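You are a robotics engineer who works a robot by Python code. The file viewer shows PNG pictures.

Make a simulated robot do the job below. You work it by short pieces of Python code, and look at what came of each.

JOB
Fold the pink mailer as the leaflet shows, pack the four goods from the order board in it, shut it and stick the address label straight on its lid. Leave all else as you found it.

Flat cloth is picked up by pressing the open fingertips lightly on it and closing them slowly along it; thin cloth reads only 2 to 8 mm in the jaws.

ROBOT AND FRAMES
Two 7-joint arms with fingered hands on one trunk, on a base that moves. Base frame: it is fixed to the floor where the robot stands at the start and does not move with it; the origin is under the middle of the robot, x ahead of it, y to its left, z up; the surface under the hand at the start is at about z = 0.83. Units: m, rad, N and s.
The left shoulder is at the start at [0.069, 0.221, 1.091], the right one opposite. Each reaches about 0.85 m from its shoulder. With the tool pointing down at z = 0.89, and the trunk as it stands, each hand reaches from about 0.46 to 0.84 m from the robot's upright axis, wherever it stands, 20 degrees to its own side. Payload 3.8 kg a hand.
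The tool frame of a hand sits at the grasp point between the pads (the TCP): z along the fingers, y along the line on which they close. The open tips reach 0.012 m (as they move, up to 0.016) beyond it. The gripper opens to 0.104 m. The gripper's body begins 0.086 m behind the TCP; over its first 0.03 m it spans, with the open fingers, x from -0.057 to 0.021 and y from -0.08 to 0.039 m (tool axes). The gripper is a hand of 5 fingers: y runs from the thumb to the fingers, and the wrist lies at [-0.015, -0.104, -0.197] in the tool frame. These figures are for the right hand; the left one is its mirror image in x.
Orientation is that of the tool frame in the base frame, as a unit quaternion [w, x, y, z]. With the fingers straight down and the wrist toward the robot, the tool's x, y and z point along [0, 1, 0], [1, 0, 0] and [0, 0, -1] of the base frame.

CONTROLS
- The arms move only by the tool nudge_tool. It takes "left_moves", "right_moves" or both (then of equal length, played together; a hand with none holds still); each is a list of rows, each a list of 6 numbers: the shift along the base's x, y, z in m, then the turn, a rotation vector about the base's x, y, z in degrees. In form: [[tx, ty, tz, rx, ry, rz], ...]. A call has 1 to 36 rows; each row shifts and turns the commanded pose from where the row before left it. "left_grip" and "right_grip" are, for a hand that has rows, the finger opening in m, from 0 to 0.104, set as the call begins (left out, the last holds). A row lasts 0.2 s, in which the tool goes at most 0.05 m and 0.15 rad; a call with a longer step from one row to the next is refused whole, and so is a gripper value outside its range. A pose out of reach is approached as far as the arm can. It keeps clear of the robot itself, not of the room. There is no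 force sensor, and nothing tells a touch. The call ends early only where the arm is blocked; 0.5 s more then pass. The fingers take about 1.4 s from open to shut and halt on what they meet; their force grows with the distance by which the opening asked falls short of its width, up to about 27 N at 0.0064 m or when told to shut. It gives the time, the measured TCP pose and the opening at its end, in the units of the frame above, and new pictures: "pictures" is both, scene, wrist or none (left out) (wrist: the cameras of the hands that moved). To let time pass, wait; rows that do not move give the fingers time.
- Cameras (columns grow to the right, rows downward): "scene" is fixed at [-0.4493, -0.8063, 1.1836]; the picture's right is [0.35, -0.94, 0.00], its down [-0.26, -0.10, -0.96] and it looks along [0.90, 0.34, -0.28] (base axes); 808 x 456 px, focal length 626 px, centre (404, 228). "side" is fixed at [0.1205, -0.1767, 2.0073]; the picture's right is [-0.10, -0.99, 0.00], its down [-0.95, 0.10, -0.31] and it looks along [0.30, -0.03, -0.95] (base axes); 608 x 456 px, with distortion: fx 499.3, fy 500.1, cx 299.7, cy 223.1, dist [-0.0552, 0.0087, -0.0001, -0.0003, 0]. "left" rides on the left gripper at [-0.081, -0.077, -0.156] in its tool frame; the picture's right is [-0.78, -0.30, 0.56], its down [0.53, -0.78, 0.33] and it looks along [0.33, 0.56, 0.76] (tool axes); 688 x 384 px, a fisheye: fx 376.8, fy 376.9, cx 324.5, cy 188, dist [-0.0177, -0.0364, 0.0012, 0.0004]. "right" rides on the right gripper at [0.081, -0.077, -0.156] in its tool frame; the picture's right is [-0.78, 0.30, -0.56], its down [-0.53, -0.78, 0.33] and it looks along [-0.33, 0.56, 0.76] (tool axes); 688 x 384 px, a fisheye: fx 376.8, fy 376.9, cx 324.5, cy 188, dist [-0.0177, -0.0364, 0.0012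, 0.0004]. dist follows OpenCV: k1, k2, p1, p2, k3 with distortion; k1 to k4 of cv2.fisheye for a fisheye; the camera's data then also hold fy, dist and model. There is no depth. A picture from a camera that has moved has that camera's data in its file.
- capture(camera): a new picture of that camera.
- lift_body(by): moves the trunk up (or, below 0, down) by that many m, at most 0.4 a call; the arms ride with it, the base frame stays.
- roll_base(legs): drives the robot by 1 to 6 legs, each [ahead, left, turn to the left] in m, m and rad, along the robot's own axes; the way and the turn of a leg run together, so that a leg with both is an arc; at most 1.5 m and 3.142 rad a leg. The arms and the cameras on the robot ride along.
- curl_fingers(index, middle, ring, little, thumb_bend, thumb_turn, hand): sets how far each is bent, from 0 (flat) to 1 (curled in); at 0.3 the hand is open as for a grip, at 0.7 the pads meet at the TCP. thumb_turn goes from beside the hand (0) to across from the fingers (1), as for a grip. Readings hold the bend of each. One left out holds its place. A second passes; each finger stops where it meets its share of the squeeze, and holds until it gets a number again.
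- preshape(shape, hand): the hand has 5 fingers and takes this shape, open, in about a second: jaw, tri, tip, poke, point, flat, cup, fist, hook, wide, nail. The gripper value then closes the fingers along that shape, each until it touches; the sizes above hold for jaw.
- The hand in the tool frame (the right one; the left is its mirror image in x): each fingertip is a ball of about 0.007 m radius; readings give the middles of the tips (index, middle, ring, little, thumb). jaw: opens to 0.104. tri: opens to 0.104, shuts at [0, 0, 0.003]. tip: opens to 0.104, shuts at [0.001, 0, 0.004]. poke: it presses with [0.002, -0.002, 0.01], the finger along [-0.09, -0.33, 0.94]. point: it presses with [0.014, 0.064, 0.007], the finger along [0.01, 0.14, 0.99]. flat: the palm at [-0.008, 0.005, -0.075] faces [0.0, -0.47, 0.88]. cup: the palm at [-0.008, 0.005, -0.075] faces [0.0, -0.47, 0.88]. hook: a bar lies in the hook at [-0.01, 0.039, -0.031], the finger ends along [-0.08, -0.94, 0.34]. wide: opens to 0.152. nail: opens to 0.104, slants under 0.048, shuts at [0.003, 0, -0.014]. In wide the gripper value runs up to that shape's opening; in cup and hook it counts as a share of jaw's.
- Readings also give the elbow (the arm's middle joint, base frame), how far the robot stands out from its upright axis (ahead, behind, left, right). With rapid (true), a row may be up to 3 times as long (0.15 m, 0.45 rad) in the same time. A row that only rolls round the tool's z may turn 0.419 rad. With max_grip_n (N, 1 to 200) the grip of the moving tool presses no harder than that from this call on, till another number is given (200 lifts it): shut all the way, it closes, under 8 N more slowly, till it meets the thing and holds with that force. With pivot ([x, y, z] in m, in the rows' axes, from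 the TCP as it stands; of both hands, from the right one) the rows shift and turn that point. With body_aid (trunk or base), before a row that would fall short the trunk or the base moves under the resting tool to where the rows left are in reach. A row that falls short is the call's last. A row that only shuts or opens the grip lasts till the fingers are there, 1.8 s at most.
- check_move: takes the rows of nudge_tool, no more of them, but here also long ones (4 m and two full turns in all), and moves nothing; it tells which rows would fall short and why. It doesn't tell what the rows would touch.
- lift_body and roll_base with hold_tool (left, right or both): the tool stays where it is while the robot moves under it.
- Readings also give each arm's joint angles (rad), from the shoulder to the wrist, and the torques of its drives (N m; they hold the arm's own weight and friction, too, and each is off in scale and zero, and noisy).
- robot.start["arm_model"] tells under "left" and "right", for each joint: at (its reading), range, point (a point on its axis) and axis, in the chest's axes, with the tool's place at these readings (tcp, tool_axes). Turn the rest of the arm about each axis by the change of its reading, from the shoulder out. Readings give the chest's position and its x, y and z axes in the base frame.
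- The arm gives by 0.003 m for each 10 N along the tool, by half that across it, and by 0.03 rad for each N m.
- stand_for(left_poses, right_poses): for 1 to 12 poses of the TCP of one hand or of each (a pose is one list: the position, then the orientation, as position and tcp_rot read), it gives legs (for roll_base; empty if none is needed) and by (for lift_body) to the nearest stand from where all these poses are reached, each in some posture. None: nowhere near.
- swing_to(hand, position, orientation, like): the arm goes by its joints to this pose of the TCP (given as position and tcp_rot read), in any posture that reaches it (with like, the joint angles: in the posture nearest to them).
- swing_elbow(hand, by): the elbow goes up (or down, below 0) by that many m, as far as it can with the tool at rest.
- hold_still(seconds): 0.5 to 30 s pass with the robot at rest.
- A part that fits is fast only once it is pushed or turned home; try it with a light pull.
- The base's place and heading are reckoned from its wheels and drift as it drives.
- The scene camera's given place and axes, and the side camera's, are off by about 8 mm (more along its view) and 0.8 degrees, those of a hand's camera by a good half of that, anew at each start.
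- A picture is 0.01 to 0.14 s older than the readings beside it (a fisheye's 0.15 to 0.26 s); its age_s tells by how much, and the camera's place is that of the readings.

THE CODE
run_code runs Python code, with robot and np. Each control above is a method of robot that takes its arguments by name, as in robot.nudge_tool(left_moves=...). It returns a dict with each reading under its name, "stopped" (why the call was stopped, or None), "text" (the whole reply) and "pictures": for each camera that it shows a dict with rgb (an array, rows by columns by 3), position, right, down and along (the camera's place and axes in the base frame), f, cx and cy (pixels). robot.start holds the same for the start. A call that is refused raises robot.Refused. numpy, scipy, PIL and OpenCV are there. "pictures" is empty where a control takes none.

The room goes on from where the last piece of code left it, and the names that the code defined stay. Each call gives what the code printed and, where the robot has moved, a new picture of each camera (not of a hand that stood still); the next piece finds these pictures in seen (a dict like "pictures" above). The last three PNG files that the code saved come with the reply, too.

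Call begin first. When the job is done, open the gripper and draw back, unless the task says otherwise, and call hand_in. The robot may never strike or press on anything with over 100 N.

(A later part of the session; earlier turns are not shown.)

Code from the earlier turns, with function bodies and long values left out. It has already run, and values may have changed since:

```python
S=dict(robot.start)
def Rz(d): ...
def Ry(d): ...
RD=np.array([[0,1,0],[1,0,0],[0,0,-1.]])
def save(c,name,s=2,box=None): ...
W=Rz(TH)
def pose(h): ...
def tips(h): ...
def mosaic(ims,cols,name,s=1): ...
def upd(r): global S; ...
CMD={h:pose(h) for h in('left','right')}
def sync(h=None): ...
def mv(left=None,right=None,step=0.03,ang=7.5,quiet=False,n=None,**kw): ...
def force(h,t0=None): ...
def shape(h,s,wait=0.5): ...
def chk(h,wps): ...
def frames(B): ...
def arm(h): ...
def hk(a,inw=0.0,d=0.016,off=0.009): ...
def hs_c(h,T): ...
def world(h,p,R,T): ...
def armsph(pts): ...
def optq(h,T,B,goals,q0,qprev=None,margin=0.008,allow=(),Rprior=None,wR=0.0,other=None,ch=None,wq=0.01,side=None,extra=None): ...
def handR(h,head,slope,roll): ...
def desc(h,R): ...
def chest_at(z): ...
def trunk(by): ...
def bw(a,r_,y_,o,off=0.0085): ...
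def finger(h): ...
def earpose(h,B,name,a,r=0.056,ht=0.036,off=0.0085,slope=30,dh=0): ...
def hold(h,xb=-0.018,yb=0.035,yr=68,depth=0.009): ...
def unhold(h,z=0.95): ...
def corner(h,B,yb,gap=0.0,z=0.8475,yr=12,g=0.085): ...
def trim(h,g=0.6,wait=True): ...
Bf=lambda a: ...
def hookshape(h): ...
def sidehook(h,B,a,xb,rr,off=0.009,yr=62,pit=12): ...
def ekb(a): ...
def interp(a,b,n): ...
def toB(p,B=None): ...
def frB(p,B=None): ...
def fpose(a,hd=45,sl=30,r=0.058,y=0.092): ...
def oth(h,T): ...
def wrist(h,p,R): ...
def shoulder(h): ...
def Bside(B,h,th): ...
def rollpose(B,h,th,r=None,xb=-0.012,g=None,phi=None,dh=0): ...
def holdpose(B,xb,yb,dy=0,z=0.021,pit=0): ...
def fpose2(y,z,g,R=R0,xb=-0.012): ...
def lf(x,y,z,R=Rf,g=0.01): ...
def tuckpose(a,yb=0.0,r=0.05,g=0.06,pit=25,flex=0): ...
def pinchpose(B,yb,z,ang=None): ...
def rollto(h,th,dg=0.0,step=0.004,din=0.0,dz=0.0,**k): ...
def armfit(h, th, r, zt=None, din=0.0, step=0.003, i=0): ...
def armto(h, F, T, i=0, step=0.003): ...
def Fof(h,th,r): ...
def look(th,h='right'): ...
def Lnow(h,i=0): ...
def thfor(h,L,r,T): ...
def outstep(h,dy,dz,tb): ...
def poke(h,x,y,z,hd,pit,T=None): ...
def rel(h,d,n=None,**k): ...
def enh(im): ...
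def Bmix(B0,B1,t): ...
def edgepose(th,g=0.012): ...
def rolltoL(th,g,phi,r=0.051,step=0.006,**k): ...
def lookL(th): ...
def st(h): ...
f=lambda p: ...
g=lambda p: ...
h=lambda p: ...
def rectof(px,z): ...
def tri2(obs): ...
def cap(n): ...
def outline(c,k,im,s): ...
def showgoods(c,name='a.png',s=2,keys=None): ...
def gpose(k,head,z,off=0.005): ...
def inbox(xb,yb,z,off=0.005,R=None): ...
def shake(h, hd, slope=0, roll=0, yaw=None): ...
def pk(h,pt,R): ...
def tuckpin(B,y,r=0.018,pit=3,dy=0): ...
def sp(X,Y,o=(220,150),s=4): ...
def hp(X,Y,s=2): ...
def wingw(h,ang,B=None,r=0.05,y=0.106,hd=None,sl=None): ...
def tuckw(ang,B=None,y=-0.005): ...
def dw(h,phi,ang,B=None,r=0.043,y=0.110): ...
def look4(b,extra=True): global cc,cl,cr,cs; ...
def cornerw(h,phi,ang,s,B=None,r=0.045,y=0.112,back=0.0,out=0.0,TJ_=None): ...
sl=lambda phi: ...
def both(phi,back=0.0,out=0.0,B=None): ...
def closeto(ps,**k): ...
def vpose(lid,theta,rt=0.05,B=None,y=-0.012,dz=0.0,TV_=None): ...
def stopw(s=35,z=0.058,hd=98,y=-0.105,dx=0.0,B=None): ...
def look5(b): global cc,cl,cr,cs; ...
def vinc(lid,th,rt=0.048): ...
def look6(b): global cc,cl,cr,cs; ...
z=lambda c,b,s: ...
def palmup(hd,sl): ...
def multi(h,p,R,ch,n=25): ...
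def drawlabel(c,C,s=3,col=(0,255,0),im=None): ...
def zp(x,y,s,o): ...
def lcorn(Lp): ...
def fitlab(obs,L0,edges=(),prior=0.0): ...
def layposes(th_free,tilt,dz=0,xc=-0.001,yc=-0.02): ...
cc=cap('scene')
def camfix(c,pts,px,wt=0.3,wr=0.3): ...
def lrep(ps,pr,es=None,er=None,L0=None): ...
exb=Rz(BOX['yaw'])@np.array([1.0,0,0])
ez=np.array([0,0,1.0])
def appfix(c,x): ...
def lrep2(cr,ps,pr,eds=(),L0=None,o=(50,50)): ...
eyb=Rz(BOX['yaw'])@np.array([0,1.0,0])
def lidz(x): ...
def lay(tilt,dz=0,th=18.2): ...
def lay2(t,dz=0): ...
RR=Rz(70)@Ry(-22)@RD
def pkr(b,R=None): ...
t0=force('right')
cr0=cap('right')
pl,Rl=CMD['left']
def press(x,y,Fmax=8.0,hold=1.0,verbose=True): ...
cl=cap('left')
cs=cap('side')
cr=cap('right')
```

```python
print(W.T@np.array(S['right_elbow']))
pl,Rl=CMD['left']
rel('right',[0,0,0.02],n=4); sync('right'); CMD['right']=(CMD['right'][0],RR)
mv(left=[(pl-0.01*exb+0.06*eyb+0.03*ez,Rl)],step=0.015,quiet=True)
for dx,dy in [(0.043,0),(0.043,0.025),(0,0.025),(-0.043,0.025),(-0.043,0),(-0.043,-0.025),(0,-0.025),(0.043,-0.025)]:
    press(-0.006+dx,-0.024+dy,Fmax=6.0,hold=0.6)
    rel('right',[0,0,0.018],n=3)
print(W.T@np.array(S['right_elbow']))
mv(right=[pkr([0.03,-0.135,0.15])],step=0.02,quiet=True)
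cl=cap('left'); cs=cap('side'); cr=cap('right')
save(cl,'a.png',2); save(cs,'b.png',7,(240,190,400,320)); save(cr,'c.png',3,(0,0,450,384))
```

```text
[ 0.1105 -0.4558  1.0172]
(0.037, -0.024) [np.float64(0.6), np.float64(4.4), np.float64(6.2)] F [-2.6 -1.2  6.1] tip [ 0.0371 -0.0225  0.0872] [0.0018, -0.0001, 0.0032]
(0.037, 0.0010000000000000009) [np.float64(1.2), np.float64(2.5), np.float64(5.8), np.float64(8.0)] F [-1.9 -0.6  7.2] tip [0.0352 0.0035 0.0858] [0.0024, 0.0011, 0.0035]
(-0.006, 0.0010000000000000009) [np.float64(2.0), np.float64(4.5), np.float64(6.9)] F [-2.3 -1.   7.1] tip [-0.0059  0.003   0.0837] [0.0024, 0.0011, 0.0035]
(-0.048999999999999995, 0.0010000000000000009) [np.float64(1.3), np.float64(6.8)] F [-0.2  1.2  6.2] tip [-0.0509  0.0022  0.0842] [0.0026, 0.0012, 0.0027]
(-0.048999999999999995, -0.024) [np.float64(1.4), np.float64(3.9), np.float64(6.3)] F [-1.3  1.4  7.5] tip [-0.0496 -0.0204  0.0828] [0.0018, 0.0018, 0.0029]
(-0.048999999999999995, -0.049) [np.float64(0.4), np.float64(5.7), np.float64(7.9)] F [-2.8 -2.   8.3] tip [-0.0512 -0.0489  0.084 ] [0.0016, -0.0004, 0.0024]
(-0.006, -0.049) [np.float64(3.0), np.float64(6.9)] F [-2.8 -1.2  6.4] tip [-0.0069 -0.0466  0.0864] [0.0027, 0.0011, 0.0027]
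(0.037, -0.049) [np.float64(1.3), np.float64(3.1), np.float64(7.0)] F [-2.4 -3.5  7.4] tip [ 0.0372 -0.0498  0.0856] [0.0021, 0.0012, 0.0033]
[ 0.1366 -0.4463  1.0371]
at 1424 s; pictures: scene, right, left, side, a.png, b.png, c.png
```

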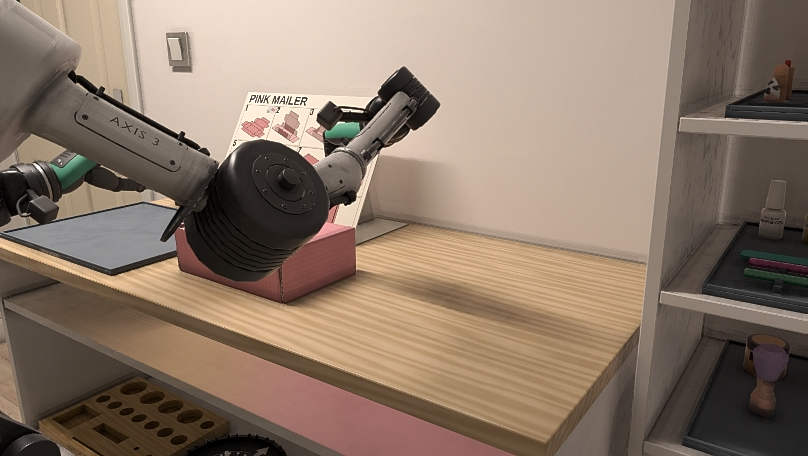

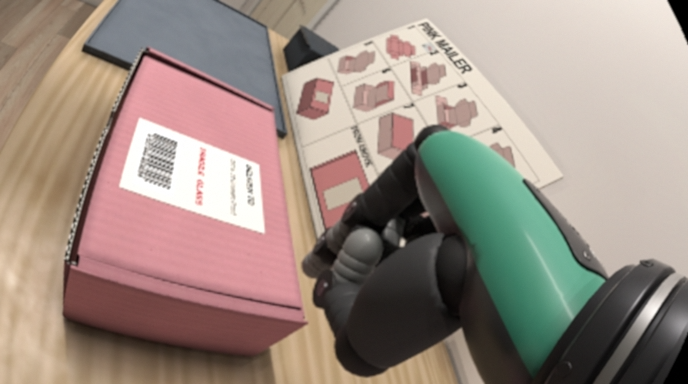

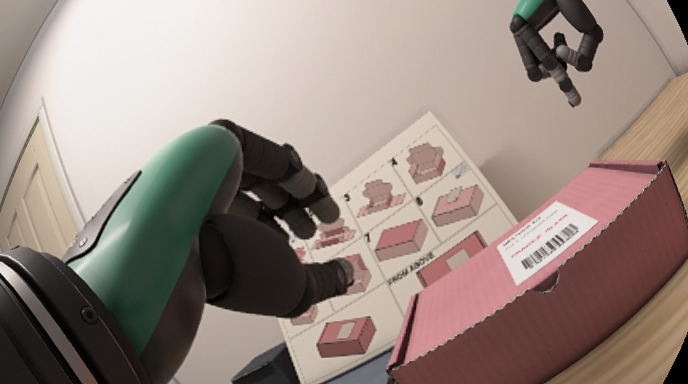

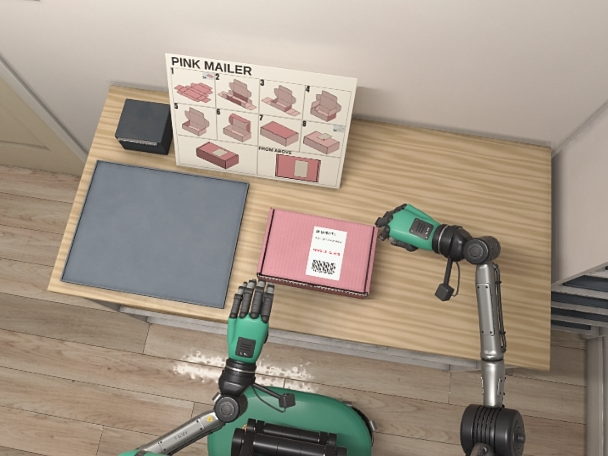

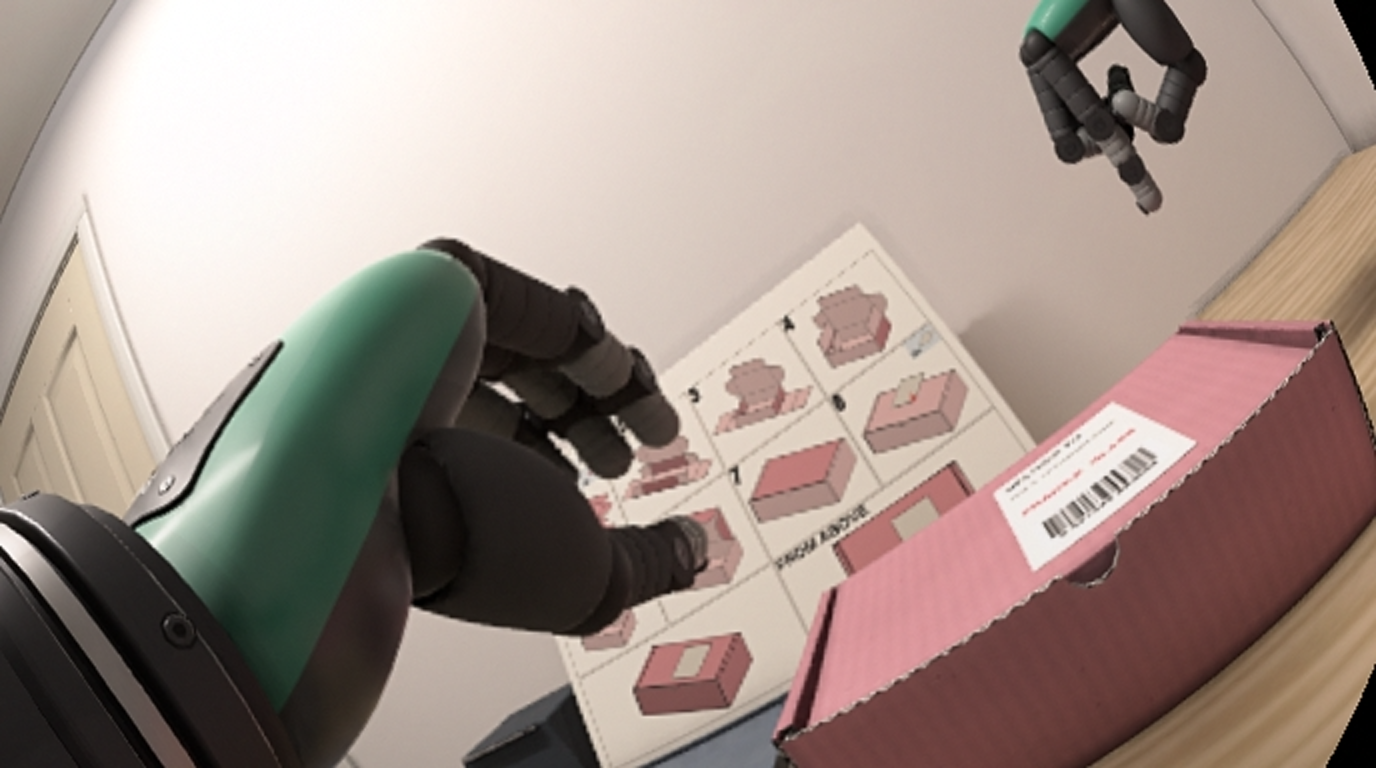

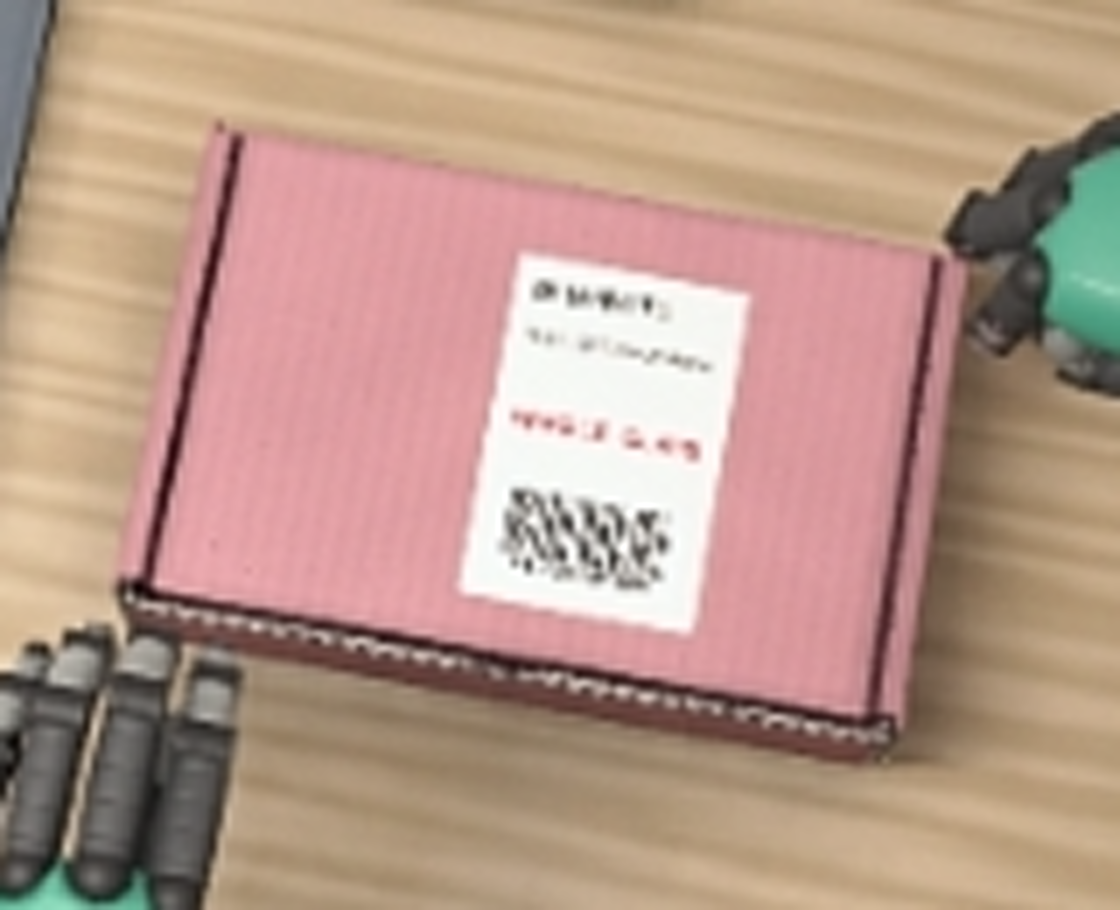

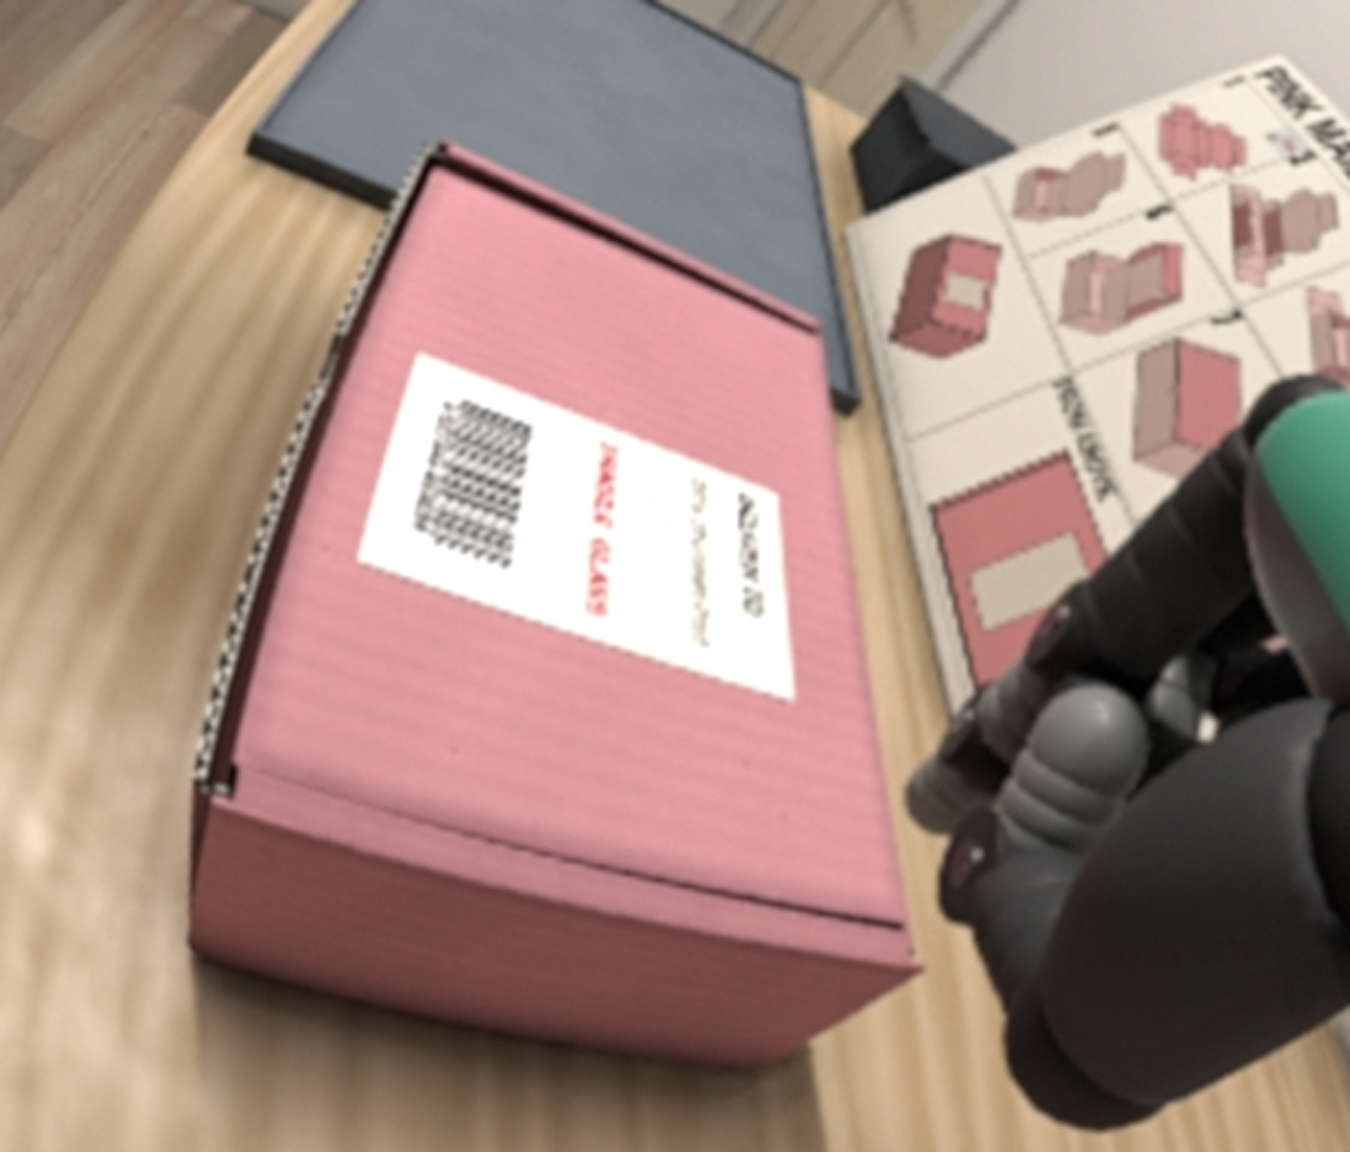

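```python
clA=cap('left'); csA=cap('side')
press(-0.006,-0.024,Fmax=12.0,hold=1.5); rel('right',[0,0,0.02],n=4)
for dy in (0.0,0.024,-0.024):
    t=press(-0.046,-0.024+dy,Fmax=3.5,hold=0.5)
    d=0.080*exb+np.array([0,0,0.003]); Fs=[]
    for k in range(4):
        rel('right',d/4,n=4); Fs.append(force('right',t).round(1).tolist())
    print('stroke',Fs,toB(tips('right')[0]))
    rel('right',[0,0,0.02],n=4)
mv(right=[pkr([0.03,-0.135,0.15])],step=0.02,quiet=True); upd(robot.hold_still(seconds=0.5))
cl=cap('left'); cs=cap('side'); cr=cap('right')
def dif(a,b): return np.clip(128+2*(b['rgb'].astype(int)-a['rgb'].astype(int)),0,255).astype(np.uint8)
mosaic([clA['rgb'][140:384,380:688],cl['rgb'][140:384,380:688],dif(clA,cl)[140:384,380:688]],3,'a.png',1.7)
mosaic([csA['rgb'][190:320,240:400],cs['rgb'][190:320,240:400],dif(csA,cs)[190:320,240:400]],3,'b.png',3.3)
```

```text
(-0.006, -0.024) [np.float64(3.6), np.float64(5.3), np.float64(8.1), np.float64(10.7), np.float64(13.8)] F [-4.6 -2.7 14.1] tip [-0.0065 -0.0236  0.0842] [0.0025, -0.0001, 0.0032]
(-0.046, -0.024) [np.float64(2.0), np.float64(5.6)] F [-1.9 -1.3  5.6] tip [-0.0461 -0.0229  0.084 ] [0.0023, 0.0017, 0.0029]
stroke [[-5.3, -0.4, 6.3], [-5.7, -2.9, 5.2], [-4.8, -0.6, 4.5], [-3.3, -1.1, 1.4]] [ 0.0313 -0.0249  0.0856]
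(-0.046, 0.0) [np.float64(3.7)] F [-1.4 -1.5  2.9] tip [-0.0458  0.0022  0.0848] [0.0021, 0.002, 0.0035]
stroke [[-1.3, -0.7, 2.0], [-3.4, -2.5, 3.2], [-1.6, -0.8, 0.4], [-4.2, -2.9, 2.9]] [ 0.0297 -0.0046  0.0868]
(-0.046, -0.048) [np.float64(3.3), np.float64(5.0)] F [-1.1  0.2  5.5] tip [-0.0453 -0.0468  0.0839] [0.002, 0.0007, 0.0026]
stroke [[-3.7, 0.5, 5.2], [-4.5, -0.1, 4.9], [-5.6, -0.7, 5.1], [-7.7, -2.4, 5.3]] [ 0.0325 -0.046   0.0862]
at 1469 s; pictures: scene, side, a.png, b.png
```

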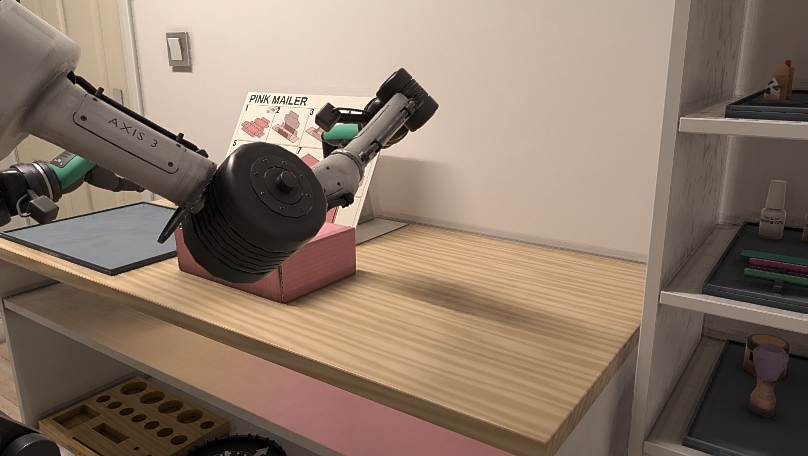

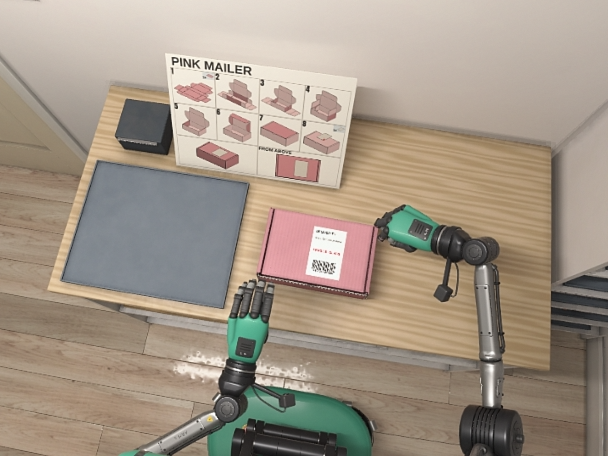

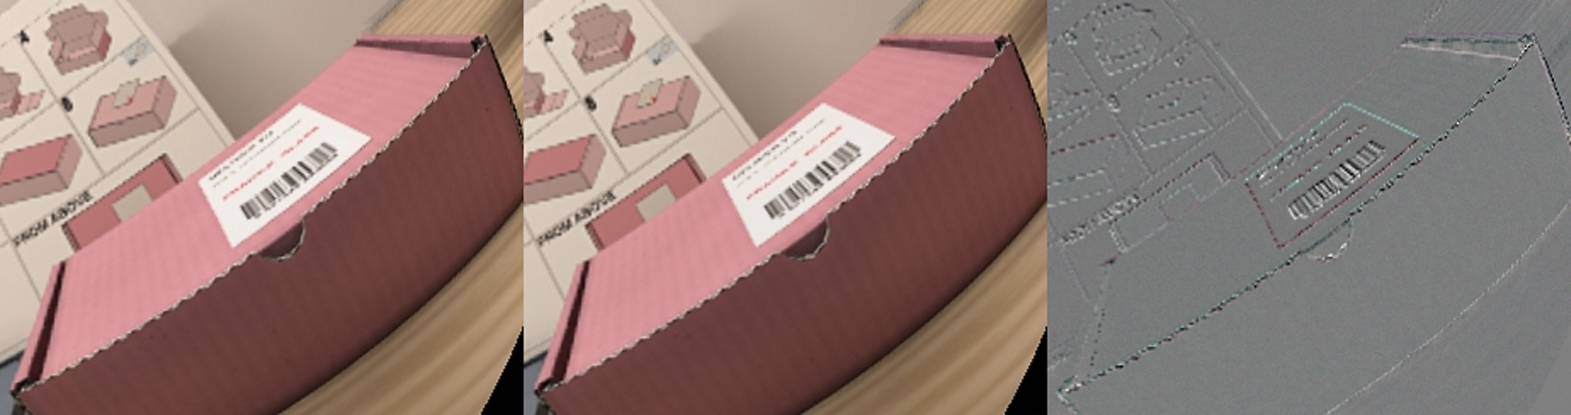

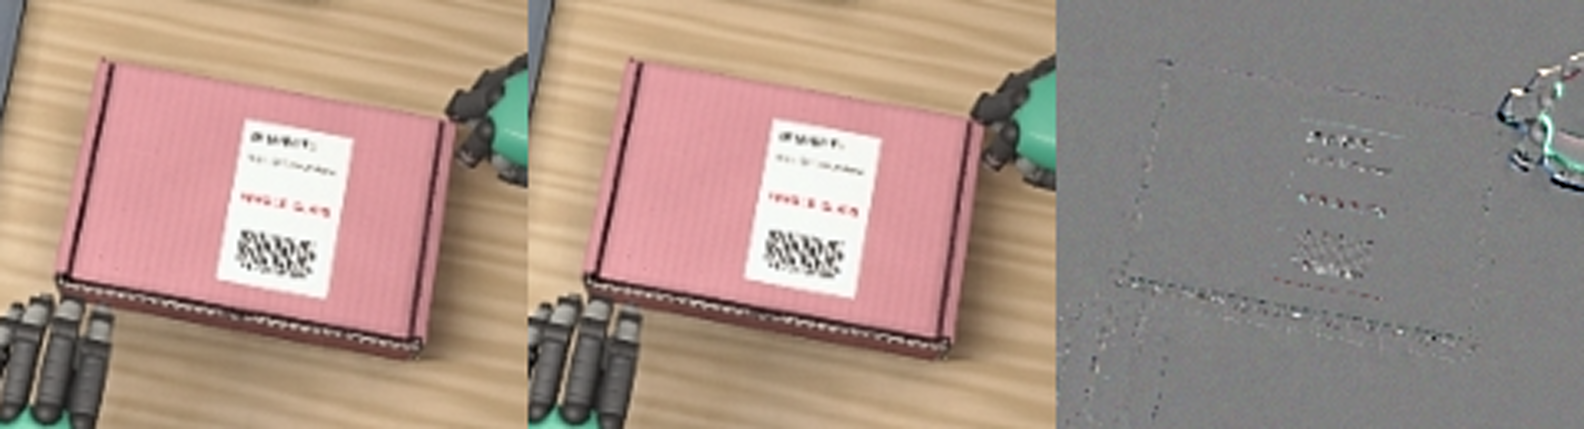

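```python
pl,Rl=CMD['left']
mv(left=[(pl+0.10*eyb+0.03*ez,Rl)],step=0.02,quiet=True)
mv(right=[pkr([-0.058,-0.08,0.125])],step=0.02,quiet=True)
for y in (-0.08,-0.02,0.055):
    press(-0.058,y,Fmax=6.0,hold=0.6); rel('right',[0,0,0.025],n=4)
mv(right=[pkr([-0.03,0.0,0.15]),pkr([0.03,-0.135,0.15])],step=0.02,quiet=True); upd(robot.hold_still(seconds=2))
cl=cap('left'); cs=cap('side'); cr=cap('right')
save(cl,'a.png',2); save(cs,'b.png',7,(240,190,400,320)); save(cr,'c.png',3,(0,0,450,384))
```

```text
(-0.058, -0.08) [np.float64(1.4), np.float64(4.5), np.float64(8.0)] F [-4.3 -3.   8.9] tip [-0.0582 -0.0764  0.0834] [0.0018, 0.0004, 0.0027]
(-0.058, -0.02) [np.float64(2.1), np.float64(6.1)] F [-1.9  0.4  6. ] tip [-0.0573 -0.0156  0.0836] [0.0024, 0.0004, 0.0033]
(-0.058, 0.055) [np.float64(3.3), np.float64(4.9), np.float64(8.0)] F [2.  3.3 7.3] tip [-0.0589  0.0593  0.0827] [0.002, 0.001, 0.0035]
at 1497 s; pictures: scene, left, side, a.png, b.png, c.png
```

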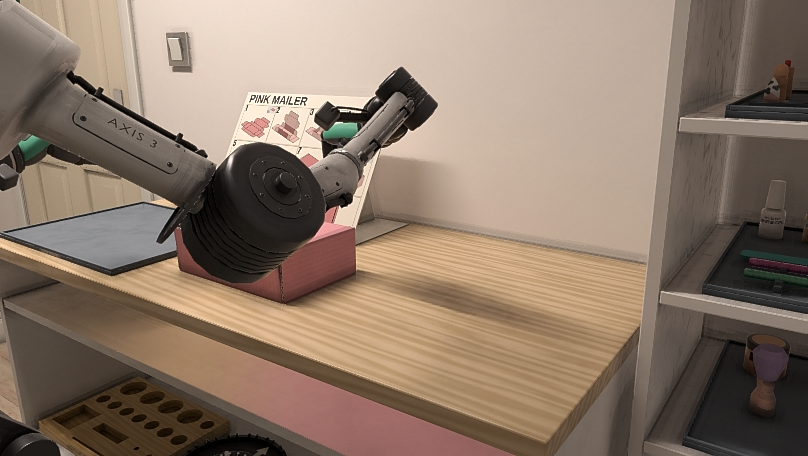

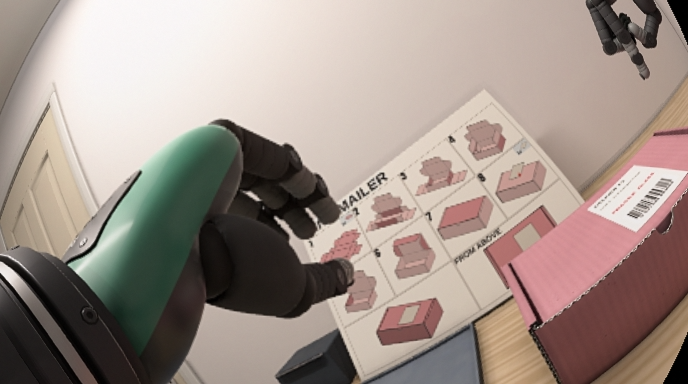

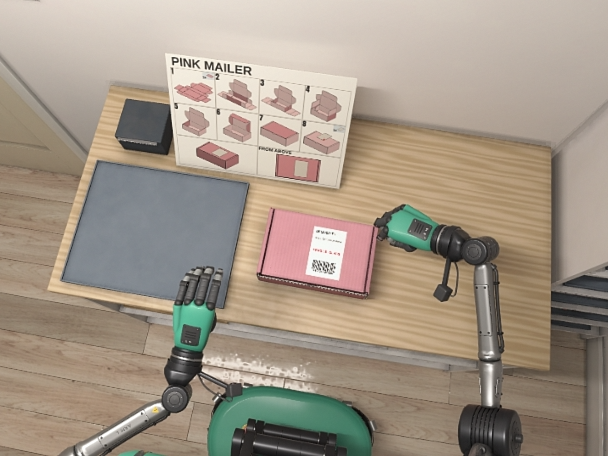

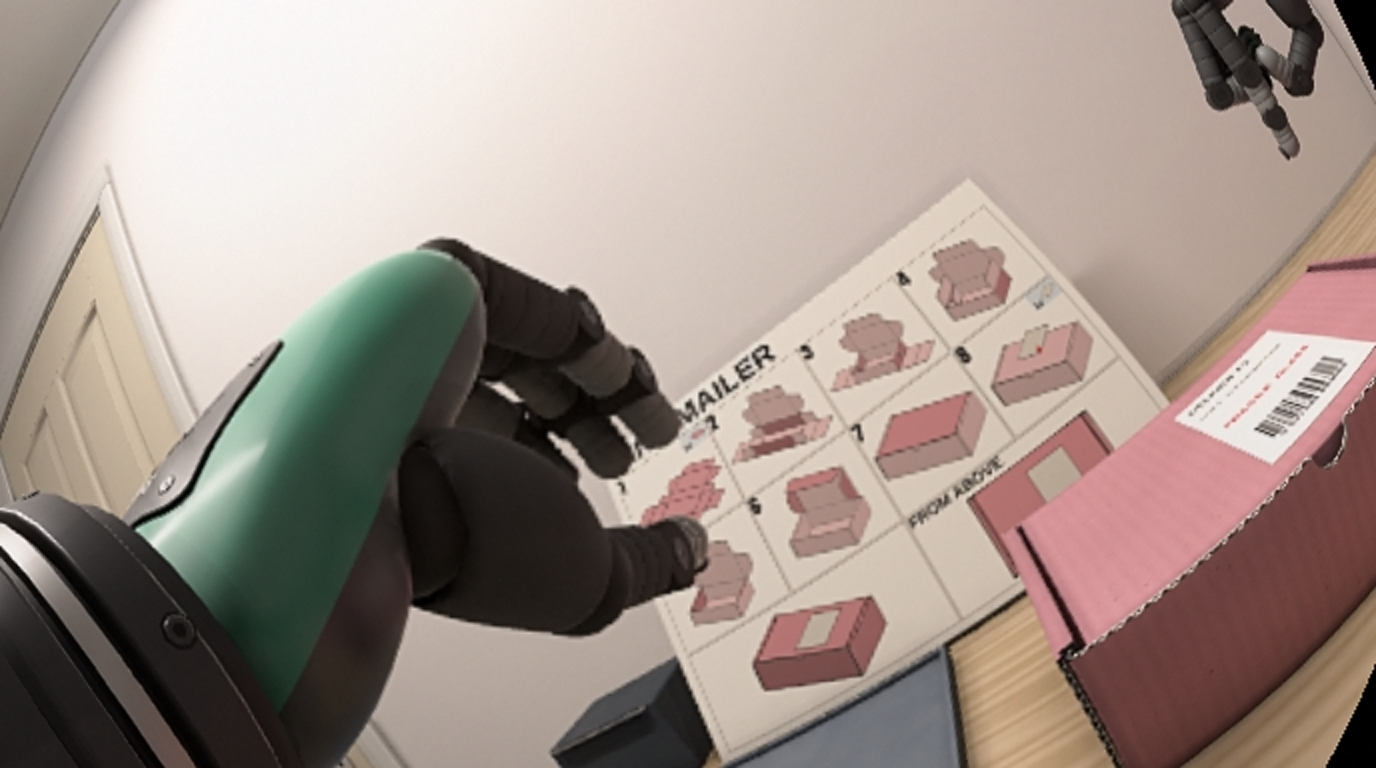

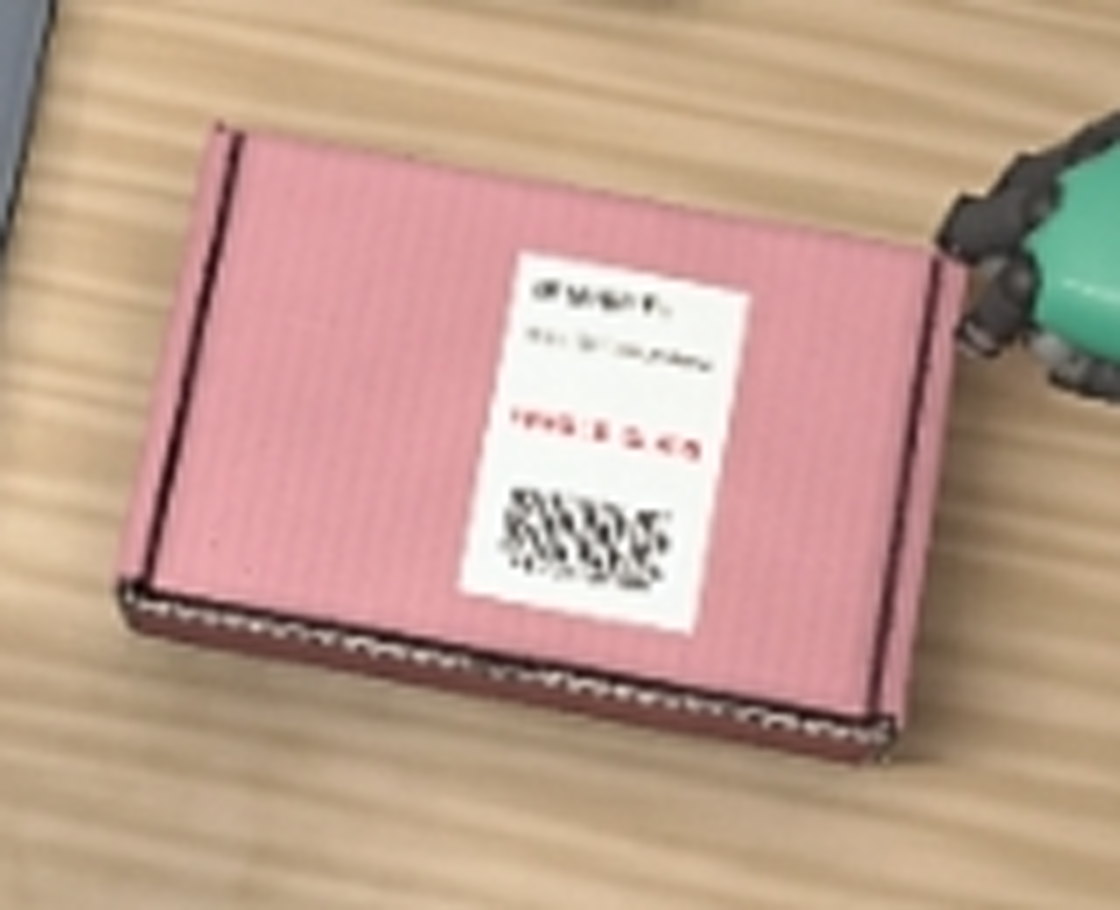

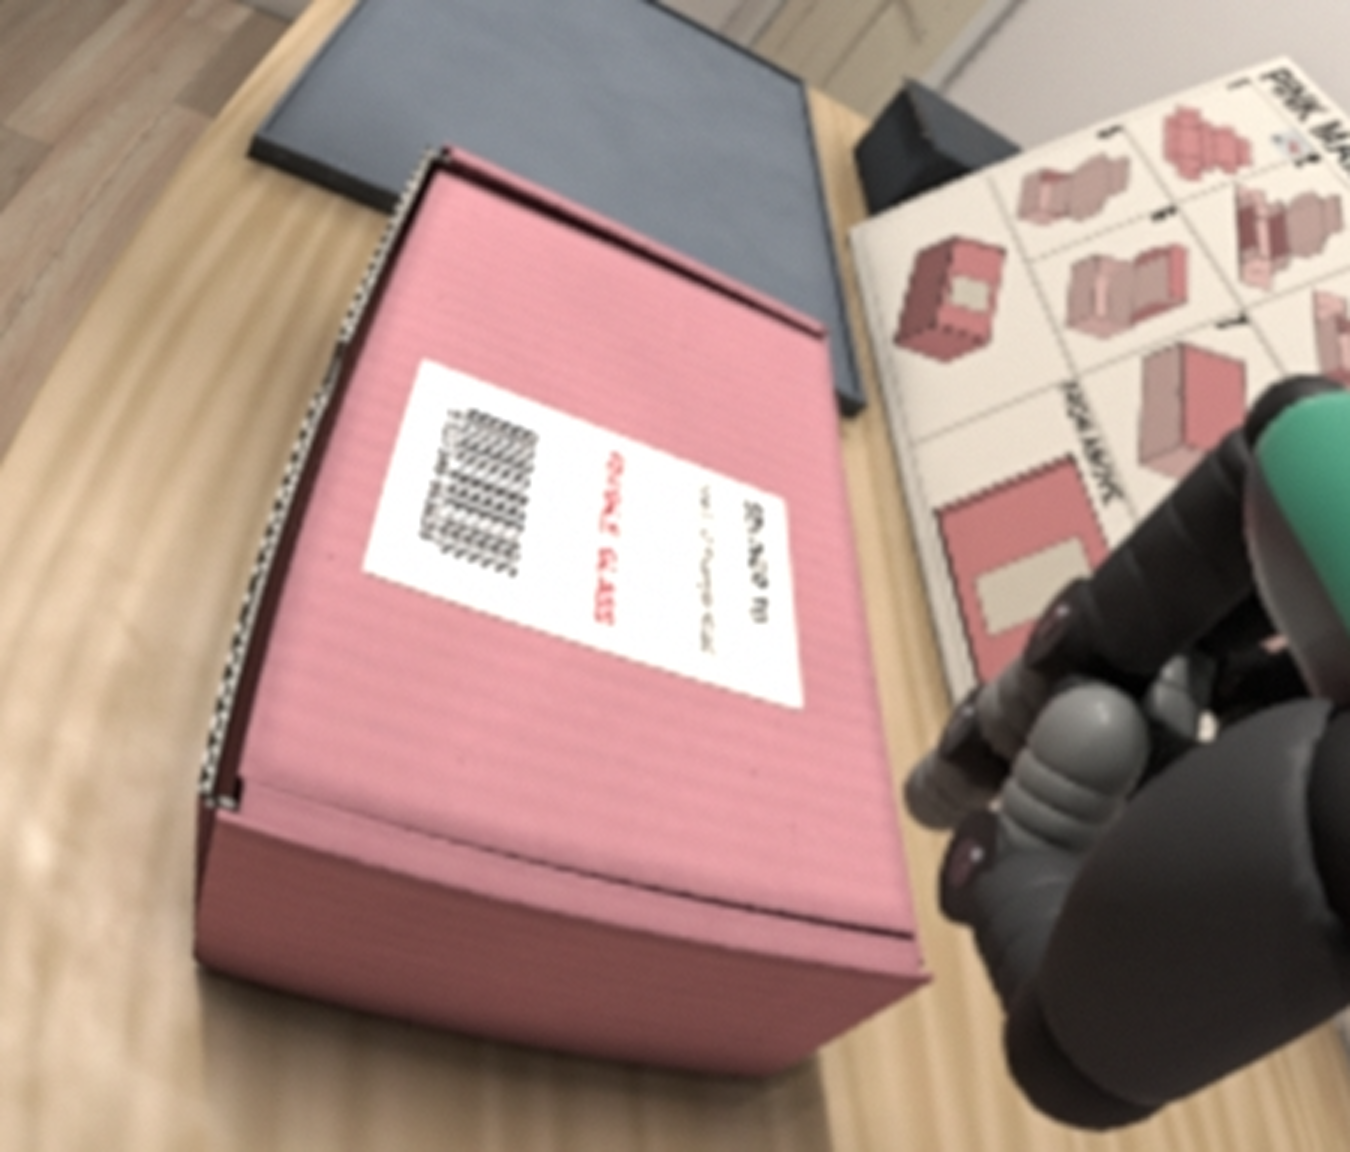

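```python
RRo=Rz(25)@Ry(-15)@RD
wl=[(np.array([0.36,0.20,1.12]),Ry(-50)@RD)]; wr=[(np.array([0.42,-0.40,1.14]),RRo)]
print(chk('left',wl),chk('right',wr))
mv(left=[(CMD['left'][0]+[0,0.03,0.05],None)]+wl,right=[(CMD['right'][0]+[0,-0.03,0.07],None)]+wr,step=0.025,ang=5)
shape('left','jaw'); shape('right','jaw')
mv(left=[(None,None)],right=[(None,None)],n=4,left_grip=0.104,right_grip=0.104,max_grip_n=200)
csA=cap('side'); upd(robot.hold_still(seconds=15))
cl=cap('left'); cs=cap('side'); cr=cap('right'); cc=cap('scene')
print(S['left_finger_gap'],S['right_finger_gap'])
st=robot.start['pictures']
mosaic([st['side']['rgb'],cs['rgb']],2,'a.png',1.3)
mosaic([st['scene']['rgb'],cc['rgb']],1,'b.png',1.3)
mosaic([cs['rgb'][190:320,240:400],dif(csA,cs)[190:320,240:400]],2,'c.png',4.5)
```

```text
['left hand would fall short: row 1 (row 1: joint 4 at its end (1 is at the shoulder); short by 0.163 m and 0.227 rad; the last pose is in reach with the trunk moved by 0.05 m; with body_aid the robot looks for a place from which the rows are in reach)']
['every row is in reach']
False True
MSG: ['left hand out of reach, approached as far as the arm can: row 1 (row 1: joint 4 at its end (1 is at the shoulder); short by 0.009 m and 0.0 rad)']
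left [0.3295 0.054  1.0364] err mm [ -30.5 -146.   -83.6] ang 12.98 gap 0.0206
right [ 0.4829 -0.2789  0.998 ] err mm [  62.9  121.1 -142. ] ang 45.61 gap 0.0001
Traceback (most recent call last):
  File "code313", line 4, in <module>
    mv(left=[(CMD['left'][0]+[0,0.03,0.05],None)]+wl,right=[(CMD['right'][0]+[0,-0.03,0.07],None)]+wr,step=0.025,ang=5)
    ~~^^^^^^^^^^^^^^^^^^^^^^^^^^^^^^^^^^^^^^^^^^^^^^^^^^^^^^^^^^^^^^^^^^^^^^^^^^^^^^^^^^^^^^^^^^^^^^^^^^^^^^^^^^^^^^^^^
  File "code17", line 35, in mv
    if bad: raise RuntimeError('move fell short or was stopped')
            ^^^^^^^^^^^^^^^^^^^^^^^^^^^^^^^^^^^^^^^^^^^^^^^^^^^^
RuntimeError: move fell short or was stopped
at 1497 s; pictures: scene, right, left, side
```

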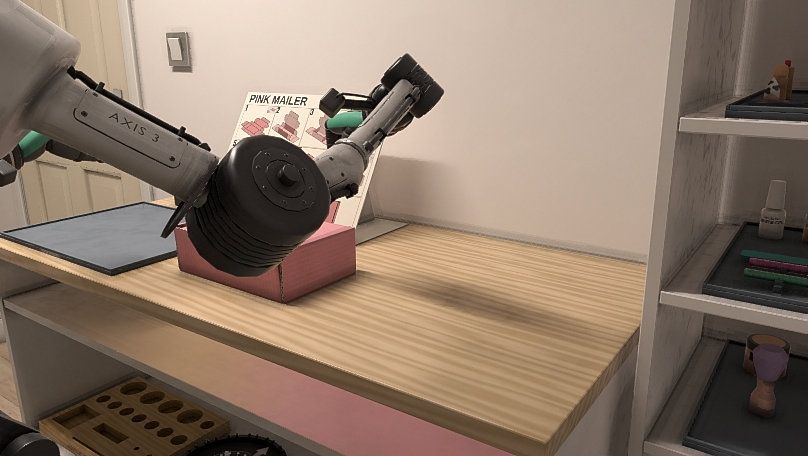

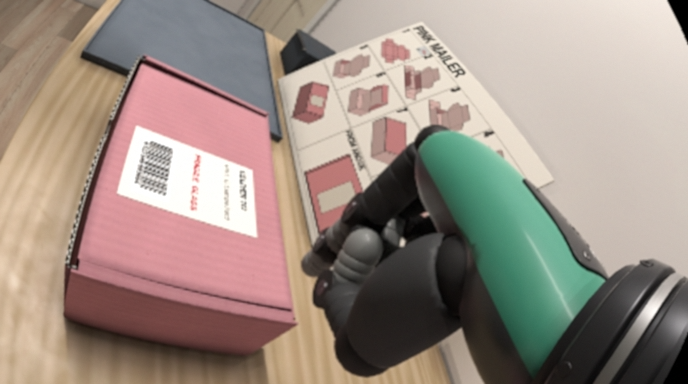

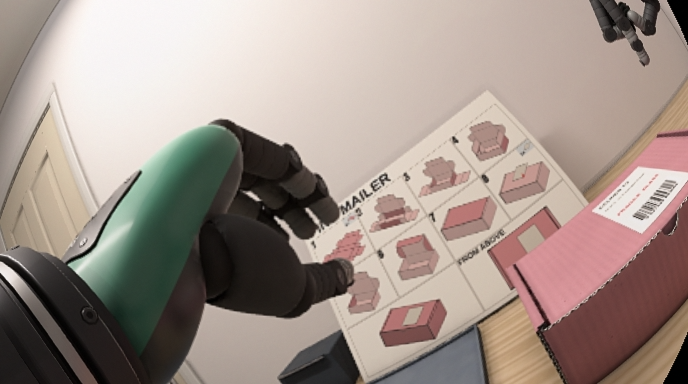

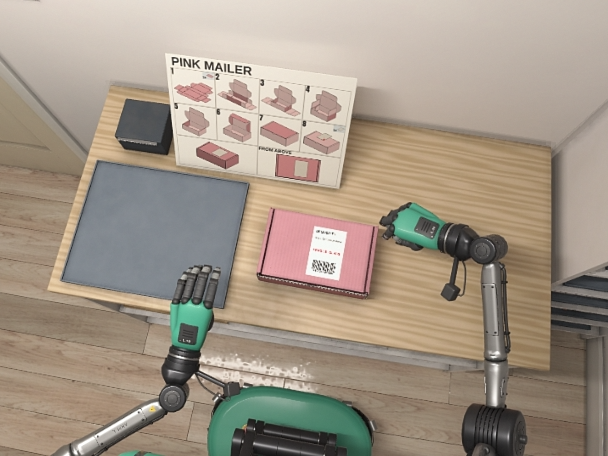

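```python
wl=[(np.array([0.40,0.12,1.04]),None),(np.array([0.45,0.28,1.09]),Ry(-55)@RD)]
wr=[(CMD['right'][0]+[0,-0.03,0.06],None),(np.array([0.42,-0.40,1.14]),RRo)]
if chk('left',wl) and chk('right',wr):
    mv(left=wl,right=wr,step=0.025,ang=5)
    shape('left','jaw'); shape('right','jaw')
    mv(left=[(None,None)],right=[(None,None)],n=4,left_grip=0.104,right_grip=0.104,max_grip_n=200)
    csA=cap('side'); upd(robot.hold_still(seconds=15))
    cl=cap('left'); cs=cap('side'); cr=cap('right'); cc=cap('scene')
    print(S['left_finger_gap'],S['right_finger_gap'])
    st=robot.start['pictures']
    mosaic([st['side']['rgb'],cs['rgb']],2,'a.png',1.3)
    mosaic([st['scene']['rgb'],cc['rgb']],1,'b.png',1.3)
    mosaic([cs['rgb'][190:320,240:400],dif(csA,cs)[190:320,240:400]],2,'c.png',4.5)
```

```text
['every row is in reach']
['every row is in reach']
left [0.4499 0.2806 1.0906] err mm [-0.1  0.6  0.6] ang 0.45 gap 0.0206
right [ 0.4199 -0.3997  1.1404] err mm [-0.1  0.3  0.4] ang 0.21 gap 0.0001
left [0.45   0.28   1.0906] err mm [-0.   0.   0.6] ang 0.27 gap 0.0966
right [ 0.4202 -0.3997  1.1402] err mm [0.2 0.3 0.2] ang 0.21 gap 0.1011
0.0966 0.1011
at 1520 s; pictures: scene, right, left, side, a.png, b.png, c.png
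```

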